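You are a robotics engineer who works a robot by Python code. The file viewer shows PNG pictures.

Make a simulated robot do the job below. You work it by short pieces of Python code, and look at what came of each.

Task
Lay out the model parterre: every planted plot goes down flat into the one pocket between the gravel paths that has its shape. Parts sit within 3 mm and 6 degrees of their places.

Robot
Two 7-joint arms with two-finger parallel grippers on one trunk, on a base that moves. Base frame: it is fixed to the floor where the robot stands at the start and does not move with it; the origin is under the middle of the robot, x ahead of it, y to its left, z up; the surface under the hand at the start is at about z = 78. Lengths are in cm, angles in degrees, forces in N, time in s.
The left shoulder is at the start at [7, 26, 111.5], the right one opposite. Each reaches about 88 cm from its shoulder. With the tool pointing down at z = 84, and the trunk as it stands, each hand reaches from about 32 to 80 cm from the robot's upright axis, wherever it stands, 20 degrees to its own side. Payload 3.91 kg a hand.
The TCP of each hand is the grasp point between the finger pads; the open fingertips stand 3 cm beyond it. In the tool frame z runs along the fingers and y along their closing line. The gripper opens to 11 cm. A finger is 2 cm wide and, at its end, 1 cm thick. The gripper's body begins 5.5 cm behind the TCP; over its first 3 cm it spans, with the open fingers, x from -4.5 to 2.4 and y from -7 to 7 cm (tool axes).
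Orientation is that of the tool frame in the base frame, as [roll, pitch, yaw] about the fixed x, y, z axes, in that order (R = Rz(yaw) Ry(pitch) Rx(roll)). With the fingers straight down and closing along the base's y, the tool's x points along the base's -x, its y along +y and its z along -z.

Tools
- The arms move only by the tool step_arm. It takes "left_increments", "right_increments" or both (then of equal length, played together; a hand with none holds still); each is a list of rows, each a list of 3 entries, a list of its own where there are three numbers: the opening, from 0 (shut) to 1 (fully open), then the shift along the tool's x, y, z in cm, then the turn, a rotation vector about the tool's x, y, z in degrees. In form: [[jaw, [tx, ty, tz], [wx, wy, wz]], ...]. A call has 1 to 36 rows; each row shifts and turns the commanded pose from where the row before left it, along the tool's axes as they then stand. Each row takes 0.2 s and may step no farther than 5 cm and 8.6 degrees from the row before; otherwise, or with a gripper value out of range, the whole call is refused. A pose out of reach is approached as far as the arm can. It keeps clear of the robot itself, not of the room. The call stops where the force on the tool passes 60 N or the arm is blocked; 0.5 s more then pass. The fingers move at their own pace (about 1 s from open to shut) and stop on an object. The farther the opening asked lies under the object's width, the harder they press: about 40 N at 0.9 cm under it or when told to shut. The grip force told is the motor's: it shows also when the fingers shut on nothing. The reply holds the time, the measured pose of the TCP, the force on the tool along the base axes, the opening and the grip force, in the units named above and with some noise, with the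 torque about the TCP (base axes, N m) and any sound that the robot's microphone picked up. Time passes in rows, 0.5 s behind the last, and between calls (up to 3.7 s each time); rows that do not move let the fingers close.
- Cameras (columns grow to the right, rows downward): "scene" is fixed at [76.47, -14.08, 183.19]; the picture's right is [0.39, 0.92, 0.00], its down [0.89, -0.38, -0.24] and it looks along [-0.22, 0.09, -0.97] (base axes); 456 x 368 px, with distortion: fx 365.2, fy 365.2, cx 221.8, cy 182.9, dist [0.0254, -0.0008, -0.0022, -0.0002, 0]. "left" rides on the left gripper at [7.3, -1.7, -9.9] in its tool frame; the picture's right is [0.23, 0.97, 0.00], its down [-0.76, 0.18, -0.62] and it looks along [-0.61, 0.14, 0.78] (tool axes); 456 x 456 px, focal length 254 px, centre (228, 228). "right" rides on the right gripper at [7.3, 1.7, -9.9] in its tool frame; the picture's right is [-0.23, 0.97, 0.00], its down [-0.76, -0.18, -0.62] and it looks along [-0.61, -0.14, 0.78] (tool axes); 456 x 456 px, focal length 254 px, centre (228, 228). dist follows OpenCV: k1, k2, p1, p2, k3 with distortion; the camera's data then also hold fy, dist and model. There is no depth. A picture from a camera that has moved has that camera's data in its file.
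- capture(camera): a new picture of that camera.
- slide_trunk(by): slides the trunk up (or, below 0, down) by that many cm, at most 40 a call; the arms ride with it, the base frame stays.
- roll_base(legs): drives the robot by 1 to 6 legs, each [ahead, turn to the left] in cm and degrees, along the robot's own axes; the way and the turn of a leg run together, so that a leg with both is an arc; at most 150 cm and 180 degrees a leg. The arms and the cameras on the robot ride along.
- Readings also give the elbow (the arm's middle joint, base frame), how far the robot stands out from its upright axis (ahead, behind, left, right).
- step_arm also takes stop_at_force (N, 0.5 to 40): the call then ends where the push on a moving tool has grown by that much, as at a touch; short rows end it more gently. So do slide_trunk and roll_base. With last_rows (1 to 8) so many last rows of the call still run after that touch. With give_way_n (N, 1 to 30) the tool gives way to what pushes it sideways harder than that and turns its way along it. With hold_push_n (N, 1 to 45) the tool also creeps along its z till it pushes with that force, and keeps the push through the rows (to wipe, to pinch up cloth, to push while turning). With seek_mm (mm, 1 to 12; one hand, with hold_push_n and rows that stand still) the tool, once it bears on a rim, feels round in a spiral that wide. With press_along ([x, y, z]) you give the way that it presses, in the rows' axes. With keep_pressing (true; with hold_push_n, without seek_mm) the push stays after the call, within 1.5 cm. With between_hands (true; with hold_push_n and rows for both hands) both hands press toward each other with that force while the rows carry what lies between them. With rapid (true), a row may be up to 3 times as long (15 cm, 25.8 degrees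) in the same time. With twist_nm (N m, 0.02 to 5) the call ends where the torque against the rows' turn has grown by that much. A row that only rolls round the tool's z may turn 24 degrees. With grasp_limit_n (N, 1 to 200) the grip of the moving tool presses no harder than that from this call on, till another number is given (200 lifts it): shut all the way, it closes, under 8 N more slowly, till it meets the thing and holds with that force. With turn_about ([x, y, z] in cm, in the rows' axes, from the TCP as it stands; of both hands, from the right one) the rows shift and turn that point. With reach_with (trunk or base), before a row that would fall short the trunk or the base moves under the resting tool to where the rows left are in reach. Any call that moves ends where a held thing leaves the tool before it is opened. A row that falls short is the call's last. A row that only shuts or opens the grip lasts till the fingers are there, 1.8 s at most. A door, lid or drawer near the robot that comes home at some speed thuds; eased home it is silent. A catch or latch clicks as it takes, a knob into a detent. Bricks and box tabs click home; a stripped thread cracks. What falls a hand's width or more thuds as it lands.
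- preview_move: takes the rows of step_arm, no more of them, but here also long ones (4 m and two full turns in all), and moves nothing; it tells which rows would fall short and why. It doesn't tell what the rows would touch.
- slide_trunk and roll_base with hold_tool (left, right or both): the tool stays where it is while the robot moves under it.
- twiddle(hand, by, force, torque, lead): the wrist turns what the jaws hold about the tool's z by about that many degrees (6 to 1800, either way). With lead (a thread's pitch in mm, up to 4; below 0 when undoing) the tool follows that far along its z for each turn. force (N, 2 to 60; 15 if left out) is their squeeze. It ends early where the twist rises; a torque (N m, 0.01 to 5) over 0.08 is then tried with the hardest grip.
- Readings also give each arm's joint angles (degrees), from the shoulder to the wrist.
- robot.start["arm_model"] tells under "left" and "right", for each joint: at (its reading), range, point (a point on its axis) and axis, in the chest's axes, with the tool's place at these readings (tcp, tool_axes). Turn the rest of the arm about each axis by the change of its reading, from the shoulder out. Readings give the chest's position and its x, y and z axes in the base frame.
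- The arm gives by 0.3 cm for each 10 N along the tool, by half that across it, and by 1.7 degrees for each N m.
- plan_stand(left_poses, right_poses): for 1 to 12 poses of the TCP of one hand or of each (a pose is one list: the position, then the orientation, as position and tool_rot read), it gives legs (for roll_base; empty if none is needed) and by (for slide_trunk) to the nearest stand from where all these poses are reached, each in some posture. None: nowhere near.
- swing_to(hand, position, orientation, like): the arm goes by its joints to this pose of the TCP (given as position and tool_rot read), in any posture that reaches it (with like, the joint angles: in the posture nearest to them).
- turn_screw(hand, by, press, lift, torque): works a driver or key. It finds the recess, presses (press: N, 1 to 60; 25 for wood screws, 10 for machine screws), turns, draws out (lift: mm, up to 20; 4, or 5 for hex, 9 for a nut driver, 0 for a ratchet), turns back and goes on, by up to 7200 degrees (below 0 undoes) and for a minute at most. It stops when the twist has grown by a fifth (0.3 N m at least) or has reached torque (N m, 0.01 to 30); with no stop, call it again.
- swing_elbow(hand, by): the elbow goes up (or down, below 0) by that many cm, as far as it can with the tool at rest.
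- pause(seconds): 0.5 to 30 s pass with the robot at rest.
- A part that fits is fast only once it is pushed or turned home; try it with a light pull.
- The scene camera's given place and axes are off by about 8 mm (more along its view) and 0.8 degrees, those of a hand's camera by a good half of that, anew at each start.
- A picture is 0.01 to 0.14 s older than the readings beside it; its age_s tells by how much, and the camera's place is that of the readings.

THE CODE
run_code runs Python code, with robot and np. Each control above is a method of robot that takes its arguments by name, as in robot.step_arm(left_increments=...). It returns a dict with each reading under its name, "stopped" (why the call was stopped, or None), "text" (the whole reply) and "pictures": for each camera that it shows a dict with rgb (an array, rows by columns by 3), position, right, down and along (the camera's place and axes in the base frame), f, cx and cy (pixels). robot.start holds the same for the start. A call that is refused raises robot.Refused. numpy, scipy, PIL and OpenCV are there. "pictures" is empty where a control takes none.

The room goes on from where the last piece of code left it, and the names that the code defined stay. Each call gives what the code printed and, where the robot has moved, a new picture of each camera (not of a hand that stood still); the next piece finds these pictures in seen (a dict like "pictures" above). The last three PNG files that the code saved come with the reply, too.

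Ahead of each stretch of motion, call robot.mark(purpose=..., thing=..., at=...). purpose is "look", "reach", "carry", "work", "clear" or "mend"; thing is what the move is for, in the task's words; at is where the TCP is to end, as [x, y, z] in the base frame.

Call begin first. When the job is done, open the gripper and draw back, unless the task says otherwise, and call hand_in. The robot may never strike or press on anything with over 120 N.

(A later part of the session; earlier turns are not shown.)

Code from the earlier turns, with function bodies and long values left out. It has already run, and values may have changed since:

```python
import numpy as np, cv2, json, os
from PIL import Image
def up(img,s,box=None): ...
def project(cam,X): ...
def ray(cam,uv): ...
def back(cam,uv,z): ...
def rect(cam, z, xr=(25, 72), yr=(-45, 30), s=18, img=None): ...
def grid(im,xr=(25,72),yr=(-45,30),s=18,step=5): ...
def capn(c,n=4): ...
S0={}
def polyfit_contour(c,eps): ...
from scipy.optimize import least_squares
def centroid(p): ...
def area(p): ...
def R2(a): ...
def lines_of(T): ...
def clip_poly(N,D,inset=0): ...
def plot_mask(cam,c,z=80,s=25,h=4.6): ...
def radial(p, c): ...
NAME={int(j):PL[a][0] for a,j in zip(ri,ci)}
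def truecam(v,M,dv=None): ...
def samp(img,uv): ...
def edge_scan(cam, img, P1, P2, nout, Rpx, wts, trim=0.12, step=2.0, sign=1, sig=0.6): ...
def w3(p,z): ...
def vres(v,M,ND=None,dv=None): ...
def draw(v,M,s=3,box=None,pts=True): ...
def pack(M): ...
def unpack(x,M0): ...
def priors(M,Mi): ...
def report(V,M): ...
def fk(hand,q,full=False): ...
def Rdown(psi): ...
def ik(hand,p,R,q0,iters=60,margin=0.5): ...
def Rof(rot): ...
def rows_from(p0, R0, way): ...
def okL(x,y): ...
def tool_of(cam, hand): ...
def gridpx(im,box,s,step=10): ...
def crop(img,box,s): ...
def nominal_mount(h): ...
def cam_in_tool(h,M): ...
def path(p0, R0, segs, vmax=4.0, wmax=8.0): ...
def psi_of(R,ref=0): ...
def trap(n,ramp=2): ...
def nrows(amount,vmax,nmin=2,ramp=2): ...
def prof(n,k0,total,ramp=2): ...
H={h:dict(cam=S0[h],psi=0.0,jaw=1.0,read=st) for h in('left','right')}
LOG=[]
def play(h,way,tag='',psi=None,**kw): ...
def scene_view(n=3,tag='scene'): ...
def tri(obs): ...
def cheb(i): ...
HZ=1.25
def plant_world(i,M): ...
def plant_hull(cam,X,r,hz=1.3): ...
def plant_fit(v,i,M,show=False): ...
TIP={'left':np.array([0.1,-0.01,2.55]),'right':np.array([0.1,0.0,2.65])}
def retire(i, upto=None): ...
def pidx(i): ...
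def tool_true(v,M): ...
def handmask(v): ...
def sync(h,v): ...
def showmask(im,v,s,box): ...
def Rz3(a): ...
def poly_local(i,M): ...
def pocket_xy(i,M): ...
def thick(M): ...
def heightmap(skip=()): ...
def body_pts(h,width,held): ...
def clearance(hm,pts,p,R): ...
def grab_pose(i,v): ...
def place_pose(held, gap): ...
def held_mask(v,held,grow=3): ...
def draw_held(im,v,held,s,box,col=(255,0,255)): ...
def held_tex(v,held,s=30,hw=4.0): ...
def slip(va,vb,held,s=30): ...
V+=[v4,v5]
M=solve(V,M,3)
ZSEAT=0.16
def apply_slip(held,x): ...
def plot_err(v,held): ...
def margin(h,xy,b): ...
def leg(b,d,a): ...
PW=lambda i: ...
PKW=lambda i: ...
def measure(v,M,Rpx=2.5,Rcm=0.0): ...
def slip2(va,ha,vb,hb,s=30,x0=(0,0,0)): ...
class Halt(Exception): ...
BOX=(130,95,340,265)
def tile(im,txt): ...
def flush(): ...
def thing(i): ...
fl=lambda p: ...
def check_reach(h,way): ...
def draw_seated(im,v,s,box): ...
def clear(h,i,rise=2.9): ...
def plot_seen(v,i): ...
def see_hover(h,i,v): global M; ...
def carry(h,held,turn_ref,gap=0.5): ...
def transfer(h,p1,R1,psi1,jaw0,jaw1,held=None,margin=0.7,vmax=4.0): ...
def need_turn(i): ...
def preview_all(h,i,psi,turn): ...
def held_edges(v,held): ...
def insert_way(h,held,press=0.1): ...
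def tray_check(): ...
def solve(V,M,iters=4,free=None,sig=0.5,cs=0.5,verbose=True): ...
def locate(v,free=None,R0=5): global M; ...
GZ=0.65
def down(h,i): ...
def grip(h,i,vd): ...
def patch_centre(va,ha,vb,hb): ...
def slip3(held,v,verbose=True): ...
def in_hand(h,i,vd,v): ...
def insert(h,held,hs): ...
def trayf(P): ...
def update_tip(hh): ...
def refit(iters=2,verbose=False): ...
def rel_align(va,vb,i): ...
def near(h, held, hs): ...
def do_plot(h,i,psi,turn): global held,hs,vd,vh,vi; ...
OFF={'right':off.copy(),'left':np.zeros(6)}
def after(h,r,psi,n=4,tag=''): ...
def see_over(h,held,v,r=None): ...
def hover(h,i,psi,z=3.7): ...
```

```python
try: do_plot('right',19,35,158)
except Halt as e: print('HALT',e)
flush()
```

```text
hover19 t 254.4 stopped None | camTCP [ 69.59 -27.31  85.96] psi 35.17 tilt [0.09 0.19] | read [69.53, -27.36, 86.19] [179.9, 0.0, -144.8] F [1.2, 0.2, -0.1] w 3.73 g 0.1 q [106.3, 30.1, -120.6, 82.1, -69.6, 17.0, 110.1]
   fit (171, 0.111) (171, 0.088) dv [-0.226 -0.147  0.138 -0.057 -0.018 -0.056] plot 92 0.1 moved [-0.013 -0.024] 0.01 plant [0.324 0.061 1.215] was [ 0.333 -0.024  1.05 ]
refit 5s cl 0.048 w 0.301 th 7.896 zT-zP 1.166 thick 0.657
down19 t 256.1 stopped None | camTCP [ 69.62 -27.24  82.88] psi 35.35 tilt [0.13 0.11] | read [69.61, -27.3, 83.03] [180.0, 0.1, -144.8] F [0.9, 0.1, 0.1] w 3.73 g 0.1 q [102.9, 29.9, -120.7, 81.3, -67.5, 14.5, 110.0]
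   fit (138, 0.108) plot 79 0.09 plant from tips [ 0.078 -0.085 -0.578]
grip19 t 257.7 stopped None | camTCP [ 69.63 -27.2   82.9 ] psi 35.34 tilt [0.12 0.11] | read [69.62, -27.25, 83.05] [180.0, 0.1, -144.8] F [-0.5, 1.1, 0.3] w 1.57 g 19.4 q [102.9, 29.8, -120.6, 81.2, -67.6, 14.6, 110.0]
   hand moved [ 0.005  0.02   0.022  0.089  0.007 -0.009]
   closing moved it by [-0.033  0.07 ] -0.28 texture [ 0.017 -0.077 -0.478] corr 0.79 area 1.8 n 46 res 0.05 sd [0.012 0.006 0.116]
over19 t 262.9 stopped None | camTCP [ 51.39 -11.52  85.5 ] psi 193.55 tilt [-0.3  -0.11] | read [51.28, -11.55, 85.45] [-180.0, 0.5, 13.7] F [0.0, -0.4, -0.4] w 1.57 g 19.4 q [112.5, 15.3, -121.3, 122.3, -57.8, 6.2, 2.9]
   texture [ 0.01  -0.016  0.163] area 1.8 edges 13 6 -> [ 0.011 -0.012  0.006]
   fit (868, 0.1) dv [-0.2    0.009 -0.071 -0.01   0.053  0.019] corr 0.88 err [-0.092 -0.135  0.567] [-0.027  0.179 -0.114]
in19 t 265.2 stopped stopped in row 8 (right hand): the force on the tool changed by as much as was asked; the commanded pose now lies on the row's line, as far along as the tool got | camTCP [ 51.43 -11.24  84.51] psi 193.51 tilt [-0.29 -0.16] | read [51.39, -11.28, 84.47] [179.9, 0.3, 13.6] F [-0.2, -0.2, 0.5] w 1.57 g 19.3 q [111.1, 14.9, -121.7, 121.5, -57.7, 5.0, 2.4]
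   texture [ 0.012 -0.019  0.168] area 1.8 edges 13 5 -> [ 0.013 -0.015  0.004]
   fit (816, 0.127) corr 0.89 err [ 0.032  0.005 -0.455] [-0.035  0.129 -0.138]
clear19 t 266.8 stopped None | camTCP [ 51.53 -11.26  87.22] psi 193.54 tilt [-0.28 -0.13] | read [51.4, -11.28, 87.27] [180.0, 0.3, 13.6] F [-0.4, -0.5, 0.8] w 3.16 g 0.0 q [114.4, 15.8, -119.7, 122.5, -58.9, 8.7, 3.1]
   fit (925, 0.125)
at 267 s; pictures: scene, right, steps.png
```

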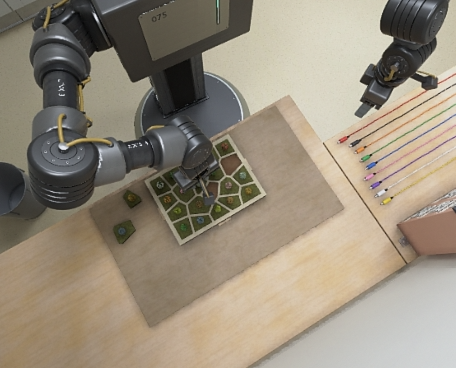

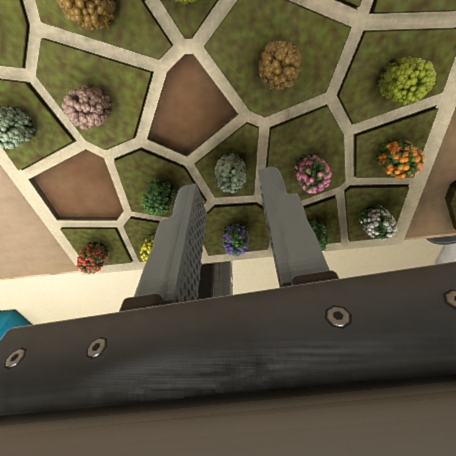

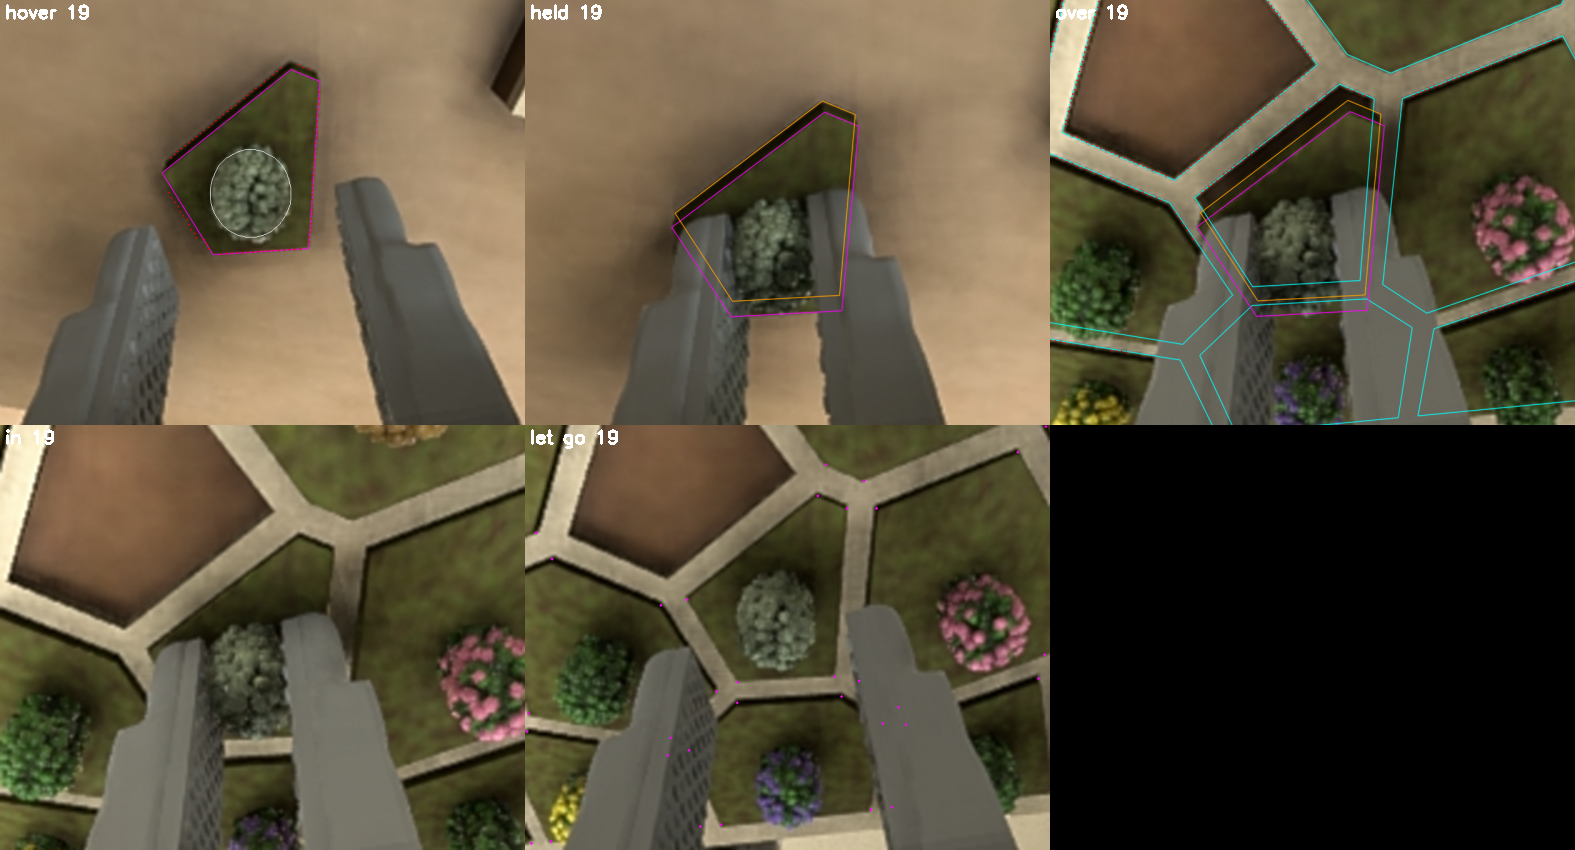

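```python
try: do_plot('right',6,170,-65)
except Halt as e: print('HALT',e)
flush()
```

```text
hover6 t 268.9 stopped None | camTCP [ 47.75 -30.66  86.35] psi 170.28 tilt [-0.49 -0.22] | read [47.62, -30.77, 86.19] [179.6, 0.6, -9.8] F [-0.1, -0.1, 0.0] w 3.78 g 0.1 q [117.8, 48.6, -126.7, 136.9, -67.0, 2.1, 6.4]
   fit (321, 0.111) (321, 0.093) dv [-0.115 -0.068 -0.098 -0.104  0.024  0.04 ] plot 75 0.09 moved [ 0.006 -0.024] 0.21 plant [0.51  0.011 1.29 ] was [-0.024 -0.125  1.05 ]
refit 4s cl 0.048 w 0.301 th 7.904 zT-zP 1.167 thick 0.657
down6 t 270.9 stopped None | camTCP [ 47.77 -30.21  83.04] psi 170.34 tilt [ 0.14 -0.12] | read [47.66, -30.28, 82.95] [-180.0, -0.1, -9.7] F [-0.3, 0.0, 0.6] w 3.78 g 0.0 q [110.4, 48.4, -125.3, 135.6, -66.7, -4.3, 5.8]
   fit (278, 0.07) plot 59 0.05 plant from tips [-0.106 -0.086 -0.629]
grip6 t 272.2 stopped None | camTCP [ 47.78 -30.19  83.  ] psi 170.35 tilt [ 0.12 -0.12] | read [47.68, -30.26, 82.92] [-180.0, -0.1, -9.7] F [-0.7, 1.1, 1.5] w 1.54 g 18.3 q [110.4, 48.3, -125.2, 135.6, -66.7, -4.3, 5.8]
   hand moved [ 0.001  0.033 -0.026  0.025 -0.024 -0.022]
   closing moved it by [0.006 0.135] 0.09 texture [0.118 0.002 0.576] corr 0.79 area 2.9 n 58 res 0.07 sd [0.003 0.003 0.104]
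over6 t 275.4 stopped None | camTCP [54.82 -8.68 85.57] psi 105.76 tilt [0.07 0.21] | read [54.77, -8.78, 85.48] [-179.9, 0.2, -74.2] F [-0.7, -0.2, 0.1] w 1.54 g 18.1 q [107.1, 14.1, -114.1, 112.2, -65.4, 8.0, 84.4]
   texture [-0.032  0.004  1.024] area 2.8 edges 0 0 -> [-0.01   0.002  0.185]
   fit (527, 0.124) dv [-0.067 -0.197 -0.03   0.039 -0.031  0.025] corr 0.94 err [-0.108 -0.015  0.774] [ 0.423 -0.132  0.301]
in6 t 277.5 stopped stopped in row 8 (right hand): the force on the tool changed by as much as was asked; the commanded pose now lies on the row's line, as far along as the tool got | camTCP [55.05 -8.71 84.46] psi 105.35 tilt [-0.11 -0.29] | read [55.03, -8.68, 84.38] [179.9, -0.3, -74.6] F [-0.7, -0.1, 1.0] w 1.54 g 18.3 q [105.7, 13.6, -114.7, 111.0, -65.4, 7.1, 84.2]
   texture [-0.044  0.009  1.449] area 2.8 edges 0 0 -> [-0.012  0.007  0.262]
   fit (506, 0.119) corr 0.92 err [ 0.016 -0.004 -0.43 ] [-0.088  0.039 -0.114]
clear6 t 279.1 stopped None | camTCP [54.96 -8.73 87.26] psi 105.38 tilt [-0.1  -0.24] | read [54.9, -8.83, 87.23] [179.9, -0.2, -74.7] F [0.2, 0.6, -0.8] w 3.14 g 0.1 q [108.6, 14.2, -112.7, 112.2, -67.0, 10.2, 84.9]
   fit (605, 0.127)
at 279 s; pictures: scene, right, steps.png
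```

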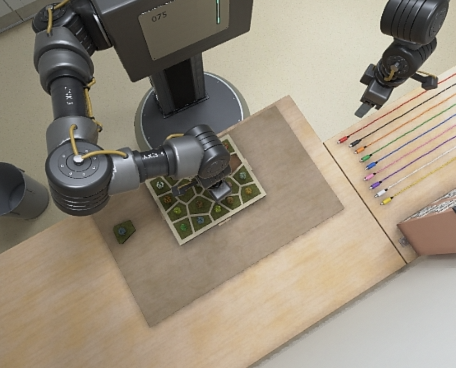

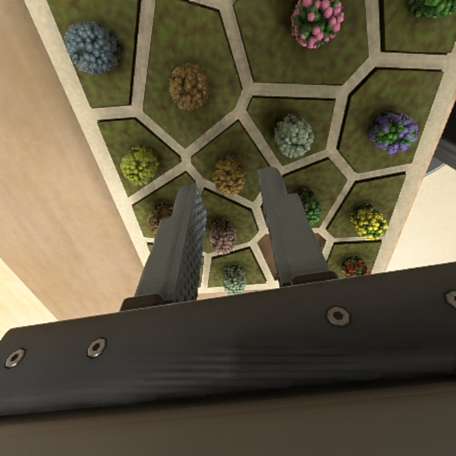

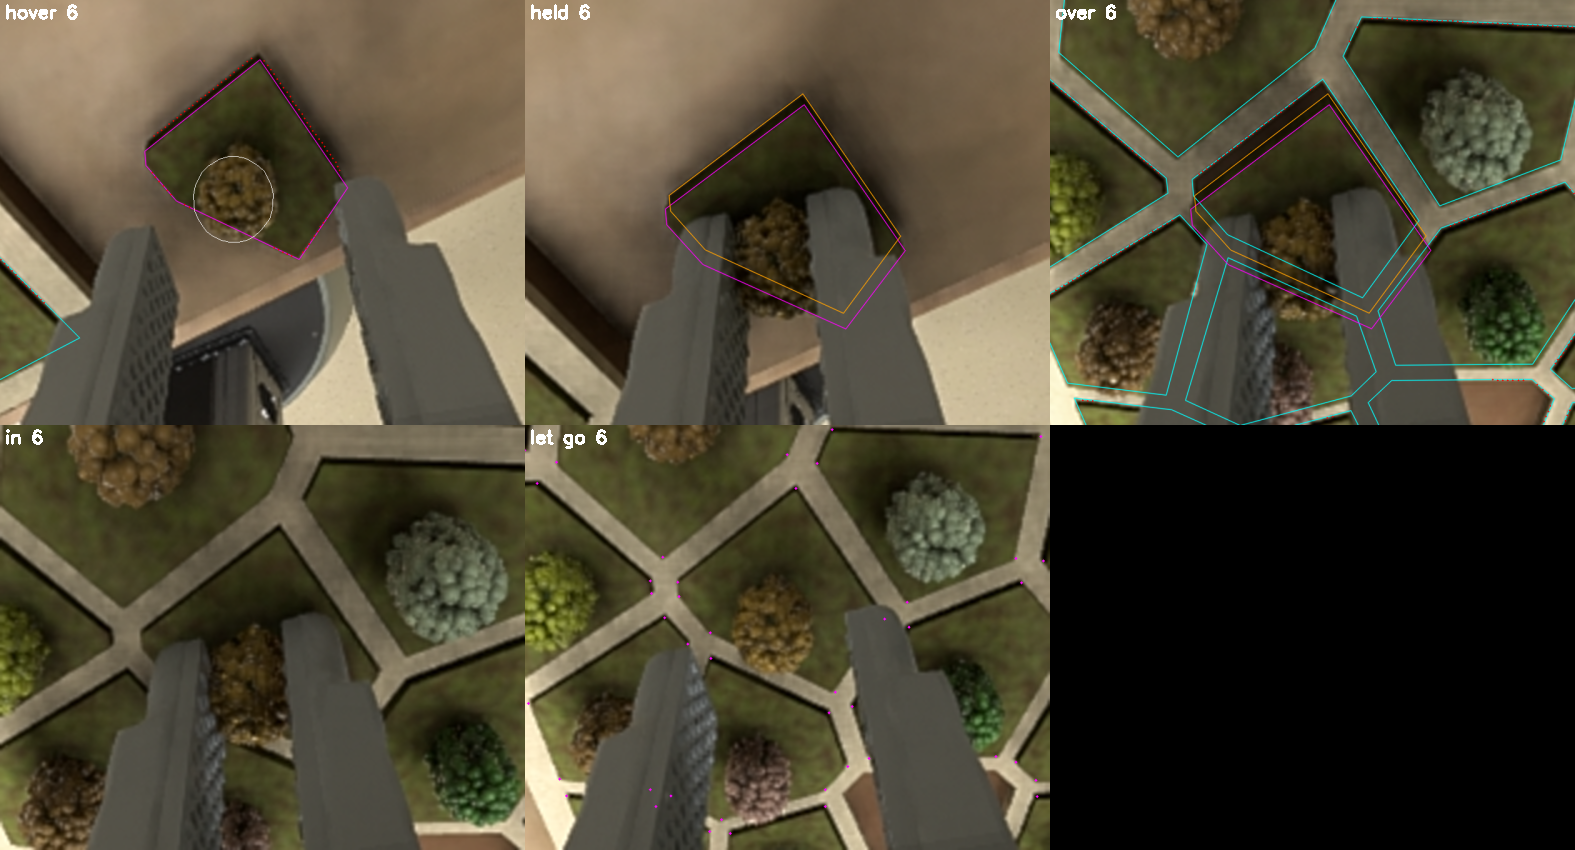

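```python
try: do_plot('right',3,115,0)
except Halt as e: print('HALT',e)
flush()
```

```text
hover3 t 281.7 stopped None | camTCP [ 55.66 -35.95  86.18] psi 114.97 tilt [0.07 0.02] | read [55.82, -35.86, 86.19] [-179.9, 0.0, -64.9] F [0.3, 0.0, 0.4] w 3.76 g 0.0 q [115.3, 52.6, -125.9, 116.9, -69.7, 6.6, 39.5]
   fit (103, 0.144) (103, 0.139) dv [-0.122 -0.119  0.005 -0.002  0.007 -0.026] plot 103 0.09 moved [-0.059 -0.016] 0.06 plant [ 0.25  -0.432  1.2  ] was [ 0.185 -0.392  1.05 ]
refit 5s cl 0.048 w 0.300 th 7.900 zT-zP 1.167 thick 0.657
down3 t 283.5 stopped None | camTCP [ 55.71 -35.71  82.85] psi 115.01 tilt [-0.06 -0.03] | read [55.79, -35.83, 82.91] [-179.9, 0.0, -65.0] F [0.6, -0.2, -0.2] w 3.76 g 0.0 q [110.5, 52.1, -126.2, 115.5, -67.0, 2.9, 38.9]
   fit (86, 0.194) plot 86 0.13 plant from tips [ 0.095  0.17  -0.659]
grip3 t 285.0 stopped None | camTCP [ 55.69 -35.68  82.88] psi 115.01 tilt [-0.09 -0.02] | read [55.76, -35.79, 82.94] [-180.0, 0.0, -64.9] F [0.7, -0.2, 0.2] w 1.55 g 18.2 q [110.5, 52.1, -126.1, 115.6, -67.0, 3.0, 39.0]
   hand moved [0.005 0.022 0.065 0.032 0.011 0.011]
   closing moved it by [0.203 0.089] 0.68 texture [0.153 0.06  0.644] corr 0.52 area 5.9 n 77 res 0.16 sd [0.013 0.013 0.116]
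over3 t 288.2 stopped None | camTCP [49.13 -0.85 85.43] psi 113.77 tilt [-0.24  0.12] | read [49.07, -0.72, 85.31] [179.9, 0.3, -66.2] F [-1.0, -0.2, 0.5] w 1.55 g 18.8 q [106.9, 1.5, -110.9, 113.6, -64.5, 7.7, 90.9]
   texture [-0.005  0.013 -0.015] area 6.5 edges 8 9 -> [-0.004  0.004 -0.124]
   fit (431, 0.104) dv [-0.133 -0.058  0.005  0.011  0.023 -0.062] corr 0.94 err [-0.27  -0.079  0.617] [ 0.259  0.192 -0.055]
near3 t 289.1 stopped None | camTCP [49.46 -0.82 85.12] psi 113.84 tilt [-0.33  0.23] | read [49.43, -0.84, 85.02] [179.9, 0.3, -66.2] F [-0.2, 0.5, -0.3] w 1.55 g 19.2 q [106.5, 1.5, -111.3, 112.8, -64.4, 7.5, 89.9]
   texture [-0.006  0.011  0.072] area 6.5 edges 8 9 -> [-0.004  0.003 -0.077]
   fit (469, 0.113) dv [-0.098 -0.067  0.008 -0.043 -0.028 -0.079] corr 0.94 err [ 0.099 -0.056  0.3  ] [0.318 0.223 0.05 ]
in3 t 291.0 stopped None | camTCP [49.41 -0.76 84.38] psi 113.82 tilt [-0.11  0.12] | read [49.35, -0.71, 84.24] [179.9, 0.2, -66.2] F [1.0, -0.4, 0.5] w 1.55 g 19.0 q [105.5, 1.2, -111.7, 112.6, -64.3, 6.5, 90.0]
   texture [-0.012  0.01   0.164] area 6.5 edges 8 8 -> [-0.008  0.009  0.006]
   fit (448, 0.106) corr 0.94 err [-0.045  0.002 -0.514] [0.231 0.187 0.093]
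clear3 t 292.8 stopped None | camTCP [49.29 -0.55 87.15] psi 113.77 tilt [-0.27  0.09] | read [49.23, -0.53, 87.08] [179.9, 0.2, -66.2] F [0.5, 0.9, 0.6] w 3.17 g 0.1 q [108.5, 1.8, -109.2, 113.5, -65.6, 9.9, 90.8]
   fit (439, 0.097)
at 293 s; pictures: scene, right, steps.png
```

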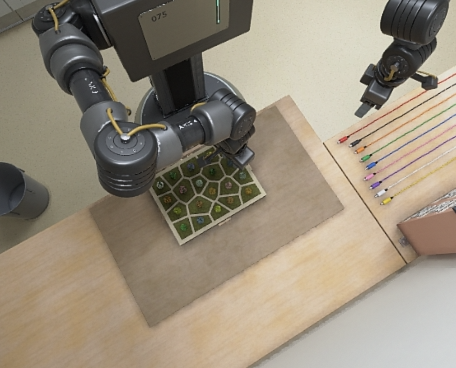

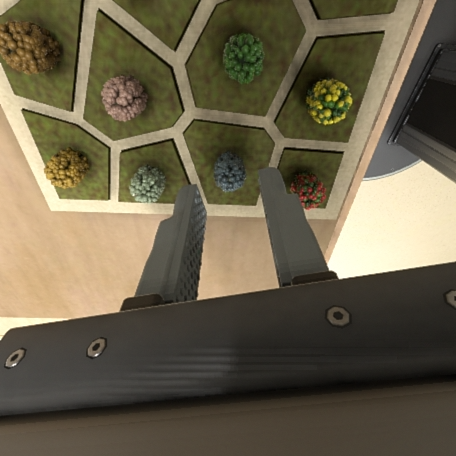

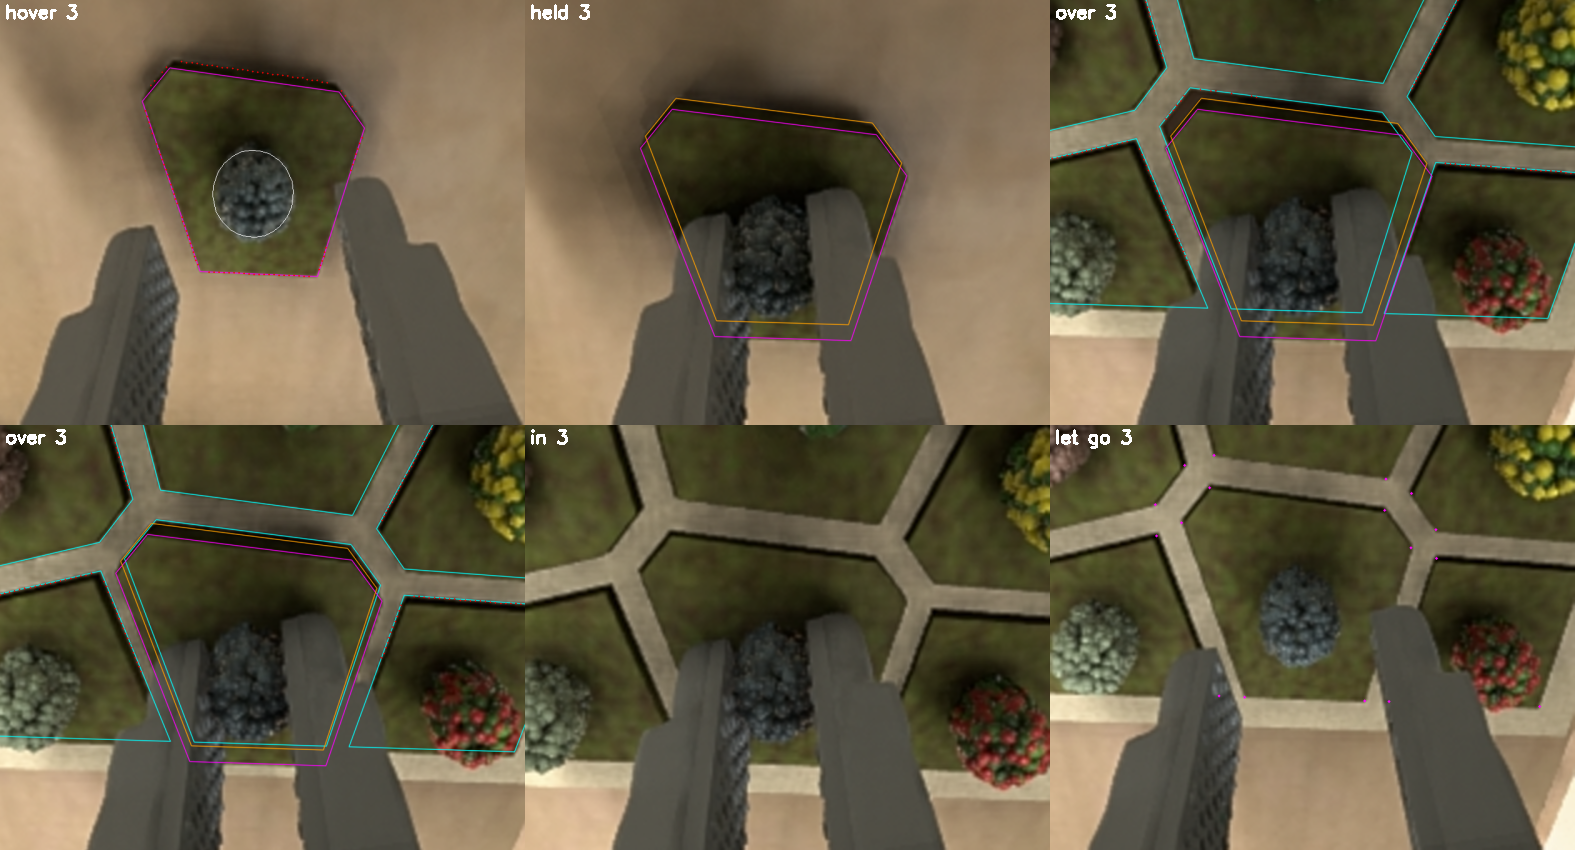

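```python
h='right'; pa=H[h]['p'].copy(); pb=np.array([53.5,-19.5,103.]); s=prof(8,1,9); sz=prof(8,0,9); ps0=H[h]['psi']
way=[(0.29 if k<2 else 1.0,np.r_[(pa+a*(pb-pa))[:2],pa[2]+z*(pb[2]-pa[2])],Rdown(ps0+a*(105-ps0))) for k,(a,z) in enumerate(zip(s,sz))]
check_reach(h,way)
robot.mark(purpose='clear',thing='model parterre',at=fl(pb))
vf,r=play(h,way,'final',105); print(locate(vf)); V.append(vf)
tray_check()
Image.fromarray(up(vf['cam']['rgb'],4,(70,0,400,230))).save('a.png')
Image.fromarray(draw_seated(up(vf['cam']['rgb'],4,(70,0,400,230)),vf,4,np.array((70,0,400,230)))).save('b.png')
# height of each seated plot from its far top edges, over all hand pictures since it was let go
def seat_points(v,i):
    cam=truecam(v,M); img=v['cam']['rgb'].astype(np.float32); p,ed,Ni,Di=poly_local(i,M); Rt=R2(M['th']); pw=p@Rt.T+pocket_xy(i,M); out=[]
    pm=handmask(v).astype(np.uint8)
    for k in v['filled']:
        X=np.r_[PKW(k),M['zT']+ZSEAT+HZ]
        if (X-cam['position'])@cam['along']>3: cv2.fillConvexPoly(pm,np.round(plant_hull(cam,X,1.35,1.6)).astype(np.int32),1)
    for k,j in enumerate(ed):
        n=Rt@Ni[j]; tn=-(cam['position'][:2]-pw[k])@n/(cam['position'][2]-M['zT'])
        if tn<0.25: continue
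        e=edge_scan(cam,img,w3(pw[k],M['zT']+ZSEAT),w3(pw[(k+1)%len(p)],M['zT']+ZSEAT),w3(n,0),5,[0.3,0.2,0.5])
        if e is None: continue
        ok=(e['cout'][:,2]>1.8*e['cin'][:,2])&(e['cout'][:,0]>1.04*e['cout'][:,2])&(e['cout'][:,1]>0.9*e['cout'][:,0])&(e['g']>5)&(pm[np.round(e['uv'][:,1]).astype(int),np.round(e['uv'][:,0]).astype(int)]==0)
        for q in np.where(ok)[0]: out.append((*n,tn,*(e['X'][q,:2]-PKW(i)),(e['t'][q]-M['bias'][v['name']][0])/e['sc'][q]))
    return out
for i in range(20):
    E=np.array([a for u in V if u['name']!='scene' and i in u['filled'] for a in seat_points(u,i)]); Ef=np.array(seat_points(vf,i)).reshape(-1,6)
    J=np.c_[E[:,:2],E[:,2],E[:,2]*E[:,3],E[:,2]*E[:,4]]
    r_=least_squares(lambda x:np.r_[(J@x-E[:,5])/0.02,x/[.1,.1,1,.1,.1]],np.zeros(5),loss='soft_l1')
    x=r_.x; print(i,NAME[i],len(E),'shift mm',np.round(x[:2]*10,1),'top over paths mm %.1f'%(10*(ZSEAT+x[2])),'tilt deg %.1f'%np.degrees(np.hypot(*x[3:])),'| last picture',len(Ef),'%.1f mm'%(10*np.median(Ef[:,5])) if len(Ef) else '')
```

```text
final t 295.1 stopped None | camTCP [ 53.36 -19.5  103.01] psi 104.90 tilt [ 0.37 -0.08] | read [53.46, -19.58, 102.94] [-179.6, -0.2, -75.1] F [0.0, 0.0, -0.1] w 11.0 g 0.0 q [131.7, 31.2, -112.0, 121.2, -72.5, 30.2, 76.8]
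(473, 0.139)
tray shift [0. 0.] turn 0.000 0
  plots {}
0 red 297 shift mm [0.5 0.2] top over paths mm 2.9 tilt deg 0.2 | last picture 3 1.9 mm
1 yellow 685 shift mm [0.1 0.5] top over paths mm 2.8 tilt deg 0.1 | last picture 7 2.1 mm
2 purple 826 shift mm [-0.4  0.1] top over paths mm 2.8 tilt deg 0.4 | last picture 15 1.5 mm
3 blueA 38 shift mm [ 0.2 -0.8] top over paths mm 3.3 tilt deg 1.1 | last picture 17 0.3 mm
4 green 250 shift mm [-0.5 -0.1] top over paths mm 2.7 tilt deg 0.4 | last picture 22 1.3 mm
5 mintA 306 shift mm [0.4 0.4] top over paths mm 3.1 tilt deg 0.7 | last picture 6 1.8 mm
6 goldB 25 shift mm [ 0.4 -0.4] top over paths mm 4.0 tilt deg 3.8 | last picture 11 0.5 mm
7 pinkA 719 shift mm [0.5 0.1] top over paths mm 2.6 tilt deg 1.0 | last picture 7 1.6 mm
8 limeB 598 shift mm [0.1 0.3] top over paths mm 2.7 tilt deg 0.2 | last picture 10 1.1 mm
9 brownA 450 shift mm [-0.   0.3] top over paths mm 2.8 tilt deg 0.6 | last picture 20 1.2 mm
10 goldA 271 shift mm [ 0.1 -0.4] top over paths mm 2.4 tilt deg 0.3 | last picture 15 0.4 mm
11 brownB 644 shift mm [-0.4 -0.3] top over paths mm 2.6 tilt deg 0.2 | last picture 12 0.6 mm
12 limeA 514 shift mm [-0.3  0.2] top over paths mm 2.7 tilt deg 0.7 | last picture 21 0.5 mm
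13 dkgreenA 729 shift mm [-0.3 -0.3] top over paths mm 2.6 tilt deg 0.6 | last picture 29 0.5 mm
14 blueB 111 shift mm [1.  0.4] top over paths mm 1.7 tilt deg 2.6 | last picture 25 0.8 mm
15 white 134 shift mm [-0.6  0.5] top over paths mm 2.8 tilt deg 0.6 | last picture 14 1.0 mm
16 dkgreenB 464 shift mm [-0.3 -0.5] top over paths mm 2.8 tilt deg 0.2 | last picture 11 0.3 mm
17 orange 270 shift mm [-0.3 -0.1] top over paths mm 2.7 tilt deg 0.9 | last picture 0 
18 pinkB 351 shift mm [ 0.  -0.5] top over paths mm 2.8 tilt deg 1.0 | last picture 20 0.4 mm
19 mintB 97 shift mm [0.5 0.4] top over paths mm 2.6 tilt deg 0.6 | last picture 10 1.0 mm
at 295 s; pictures: scene, right, a.png, b.png
```

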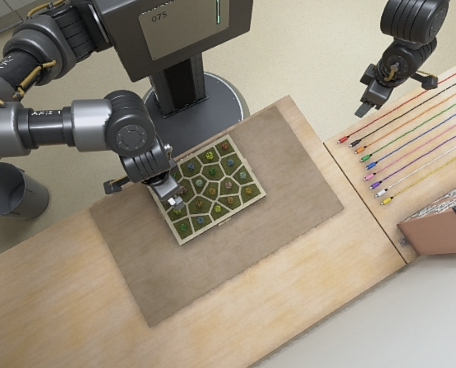

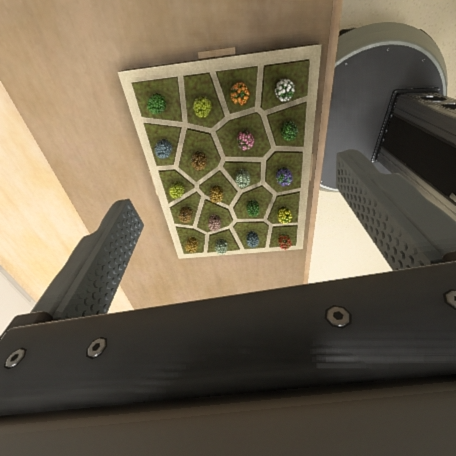

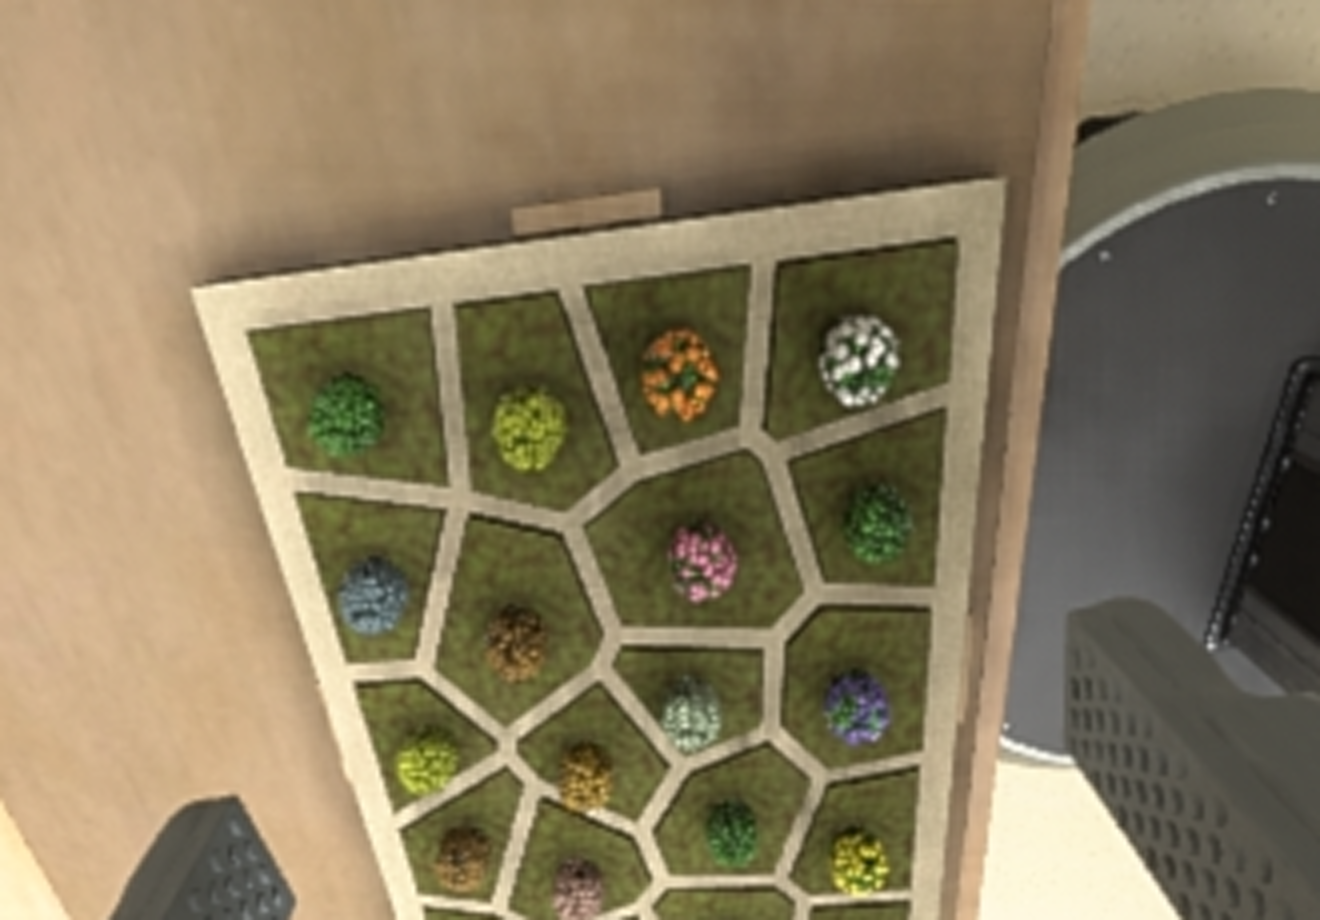

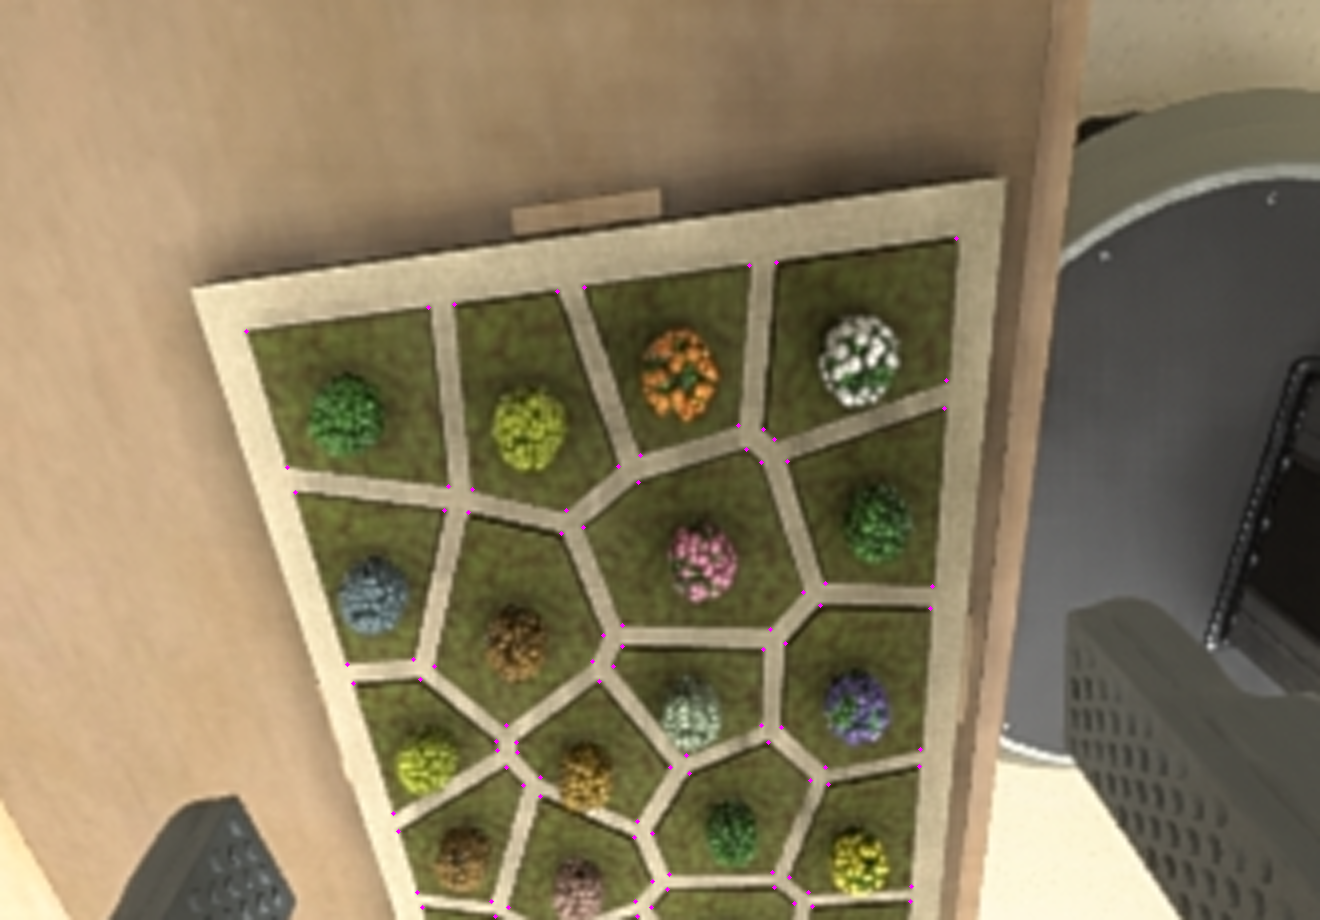

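```python
def near_points(v,i):
    cam=truecam(v,M); img=v['cam']['rgb'].astype(np.float32); p,ed,Ni,Di=poly_local(i,M); Rt=R2(M['th']); pw=p@Rt.T+pocket_xy(i,M); out=[]
    pm=handmask(v).astype(np.uint8)
    for k in v['filled']:
        X=np.r_[PKW(k),M['zT']+ZSEAT+HZ]
        if (X-cam['position'])@cam['along']>3: cv2.fillConvexPoly(pm,np.round(plant_hull(cam,X,1.35,1.6)).astype(np.int32),1)
    for k,j in enumerate(ed):
        n=Rt@Ni[j]; tn=-(cam['position'][:2]-pw[k])@n/(cam['position'][2]-M['zT'])
        if tn>-0.15 or np.linalg.norm(cam['position']-w3(pw[k],M['zT']))>22: continue
        e=edge_scan(cam,img,w3(pw[k],M['zT']+ZSEAT),w3(pw[(k+1)%len(p)],M['zT']+ZSEAT),w3(n,0),5,[0,1,0],sign=-1)
        if e is None: continue
        ok=(e['cin'][:,1]>=e['cin'][:,0]-2)&(e['cin'][:,1]>1.3*e['cin'][:,2])&(e['g']>3)&(pm[np.round(e['uv'][:,1]).astype(int),np.round(e['uv'][:,0]).astype(int)]==0)
        for q in np.where(ok)[0]: out.append((*n,tn,*(e['X'][q,:2]-PKW(i)),e['t'][q]/e['sc'][q]))
    return out
for i in range(20):
    us=[u for u in V if u['name']!='scene' and i in u['filled']]
    E=np.array([a for u in us for a in seat_points(u,i)+near_points(u,i)])
    J=np.c_[E[:,:2],E[:,2],E[:,2]*E[:,3],E[:,2]*E[:,4],-E[:,4]*E[:,0]+E[:,3]*E[:,1]]
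    r_=least_squares(lambda x:np.r_[(J@x-E[:,5])/0.02,x/[.1,.1,1,.1,.1,.1]],np.zeros(6),loss='soft_l1'); x=r_.x
    print(i,NAME[i],len(E),'shift mm %.1f'%(10*np.hypot(*x[:2])),'top mm %.1f'%(10*(ZSEAT+x[2])),'tilt %.1f turn %.1f'%(np.degrees(np.hypot(*x[3:5])),np.degrees(x[5])))
print('tray vs hand reading',vf['dv']-OFF['right'])
sf=scene_view(4)['cam']['rgb']
Image.fromarray(np.hstack([up(S0['scene']['rgb'],1.7),up(sf,1.7)])).save('a.png')
Image.fromarray(up(vf['cam']['rgb'],5,(110,35,330,270))).save('b.png')
```

```text
0 red 434 shift mm 0.4 top mm 2.8 tilt 0.7 turn -0.0
1 yellow 1008 shift mm 0.4 top mm 2.7 tilt 0.2 turn -0.1
2 purple 1203 shift mm 0.5 top mm 2.8 tilt 0.3 turn 0.3
3 blueA 50 shift mm 0.8 top mm 4.8 tilt 2.3 turn -0.6
4 green 300 shift mm 0.6 top mm 2.7 tilt 0.6 turn -0.1
5 mintA 495 shift mm 0.7 top mm 3.0 tilt 0.4 turn 0.2
6 goldB 35 shift mm 0.6 top mm 3.8 tilt 3.8 turn -1.2
7 pinkA 926 shift mm 0.5 top mm 2.7 tilt 0.4 turn -0.5
8 limeB 888 shift mm 0.3 top mm 2.7 tilt 0.4 turn -0.1
9 brownA 484 shift mm 0.5 top mm 2.9 tilt 0.6 turn 0.0
10 goldA 392 shift mm 0.3 top mm 2.2 tilt 0.5 turn -0.0
11 brownB 891 shift mm 0.3 top mm 2.7 tilt 0.4 turn -0.1
12 limeA 665 shift mm 0.1 top mm 2.8 tilt 0.5 turn 0.6
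13 dkgreenA 1054 shift mm 0.3 top mm 2.7 tilt 0.2 turn -0.4
14 blueB 146 shift mm 1.0 top mm 1.6 tilt 1.7 turn -0.4
15 white 255 shift mm 0.5 top mm 2.8 tilt 1.0 turn -0.0
16 dkgreenB 692 shift mm 0.6 top mm 2.7 tilt 0.2 turn 0.0
17 orange 514 shift mm 0.4 top mm 2.8 tilt 0.2 turn -0.4
18 pinkB 400 shift mm 0.3 top mm 2.8 tilt 0.5 turn 0.4
19 mintB 168 shift mm 0.3 top mm 3.3 tilt 2.5 turn -0.5
tray vs hand reading [ 0.088  0.105  0.065 -0.119  0.129  0.053]
at 295 s; pictures: a.png, b.png
```

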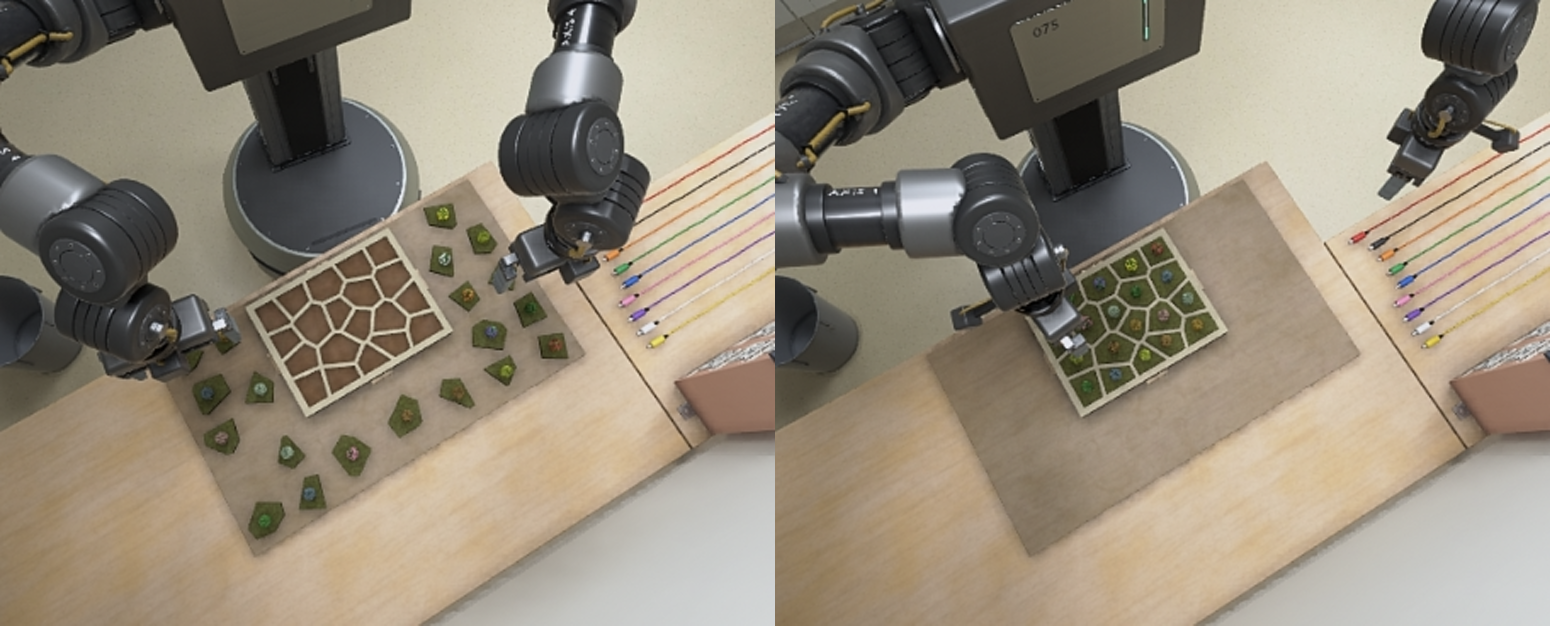

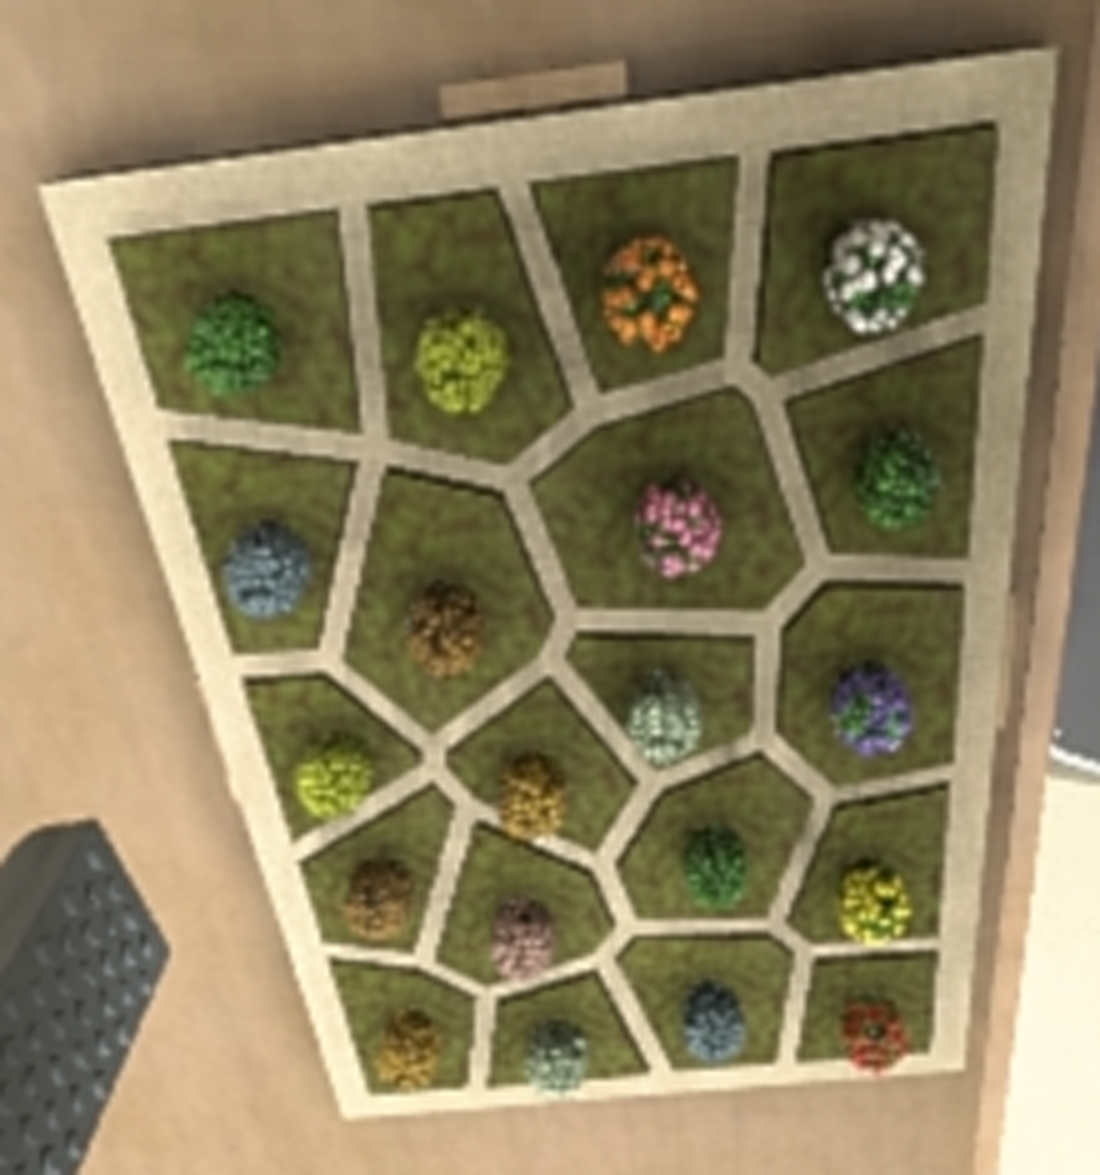

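```python
for i in(3,6,14,19,4,7):
    us=[u for u in LOG if u['name']!='scene' and i in u['filled'] and 'm' in u and len(u['m'])>100]
    E=np.array([a for u in us for a in seat_points(u,i)+near_points(u,i)]); o=[]
    for top in(0.27,0.45,0.7):
        J=np.c_[E[:,:2],-E[:,4]*E[:,0]+E[:,3]*E[:,1]]; y=E[:,5]-E[:,2]*(top-ZSEAT)
        r_=least_squares(lambda x:(J@x-y)/0.02,np.zeros(3),loss='soft_l1'); e=J@r_.x-y
        o.append('top %.1f: res %.2f mm shift %.1f mm turn %.1f'%(top*10,10*np.sqrt(np.mean(np.minimum(e*e,0.01))),10*np.hypot(*r_.x[:2]),np.degrees(r_.x[2])))
    print(i,NAME[i],len(us),len(E),o)
T_={u['tag']:u for u in LOG}
Image.fromarray(np.hstack([up(T_['clear3']['cam']['rgb'],5,(165,100,325,230)),up(T_['clear6']['cam']['rgb'],5,(150,100,310,230))])).save('a.png')
```

```text
3 blueA 2 50 ['top 2.7: res 0.18 mm shift 0.0 mm turn -0.1', 'top 4.5: res 0.40 mm shift 1.2 mm turn 0.3', 'top 7.0: res 0.60 mm shift 2.8 mm turn 0.4']
6 goldB 7 35 ['top 2.7: res 0.17 mm shift 0.3 mm turn -0.2', 'top 4.5: res 0.28 mm shift 0.7 mm turn -0.3', 'top 7.0: res 0.44 mm shift 1.9 mm turn -0.1']
14 blueB 17 182 ['top 2.7: res 0.22 mm shift 0.4 mm turn 0.2', 'top 4.5: res 0.37 mm shift 1.5 mm turn 0.3', 'top 7.0: res 0.50 mm shift 3.2 mm turn 0.5']
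19 mintB 12 226 ['top 2.7: res 0.23 mm shift 0.5 mm turn -0.1', 'top 4.5: res 0.35 mm shift 1.2 mm turn -0.1', 'top 7.0: res 0.46 mm shift 2.4 mm turn -0.1']
4 green 22 452 ['top 2.7: res 0.15 mm shift 0.5 mm turn 0.1', 'top 4.5: res 0.36 mm shift 0.8 mm turn 0.2', 'top 7.0: res 0.66 mm shift 2.2 mm turn 0.4']
7 pinkA 47 1303 ['top 2.7: res 0.22 mm shift 0.5 mm turn -0.5', 'top 4.5: res 0.56 mm shift 0.5 mm turn -1.0', 'top 7.0: res 0.77 mm shift 1.9 mm turn -1.8']
at 295 s; pictures: a.png
```

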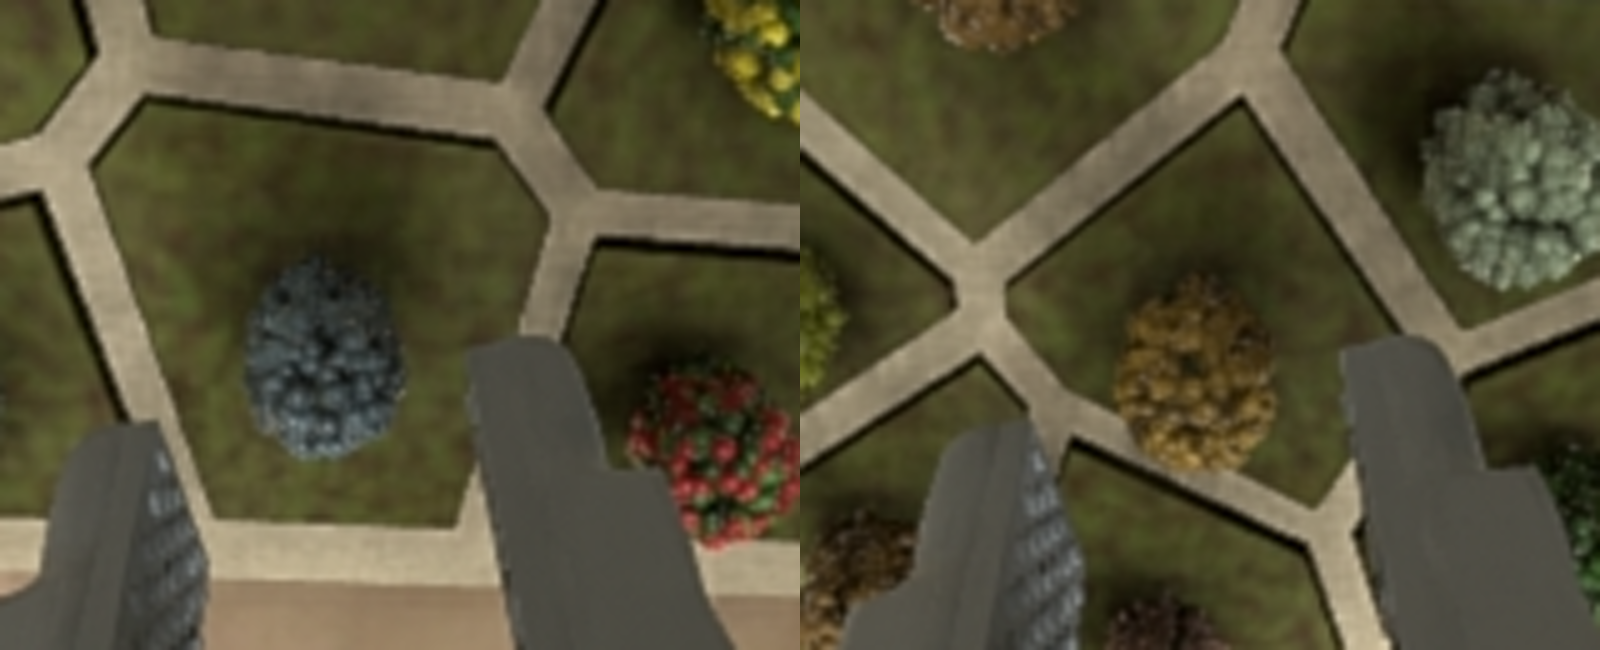

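Request:
hand_in()

```text
Handed in.
```

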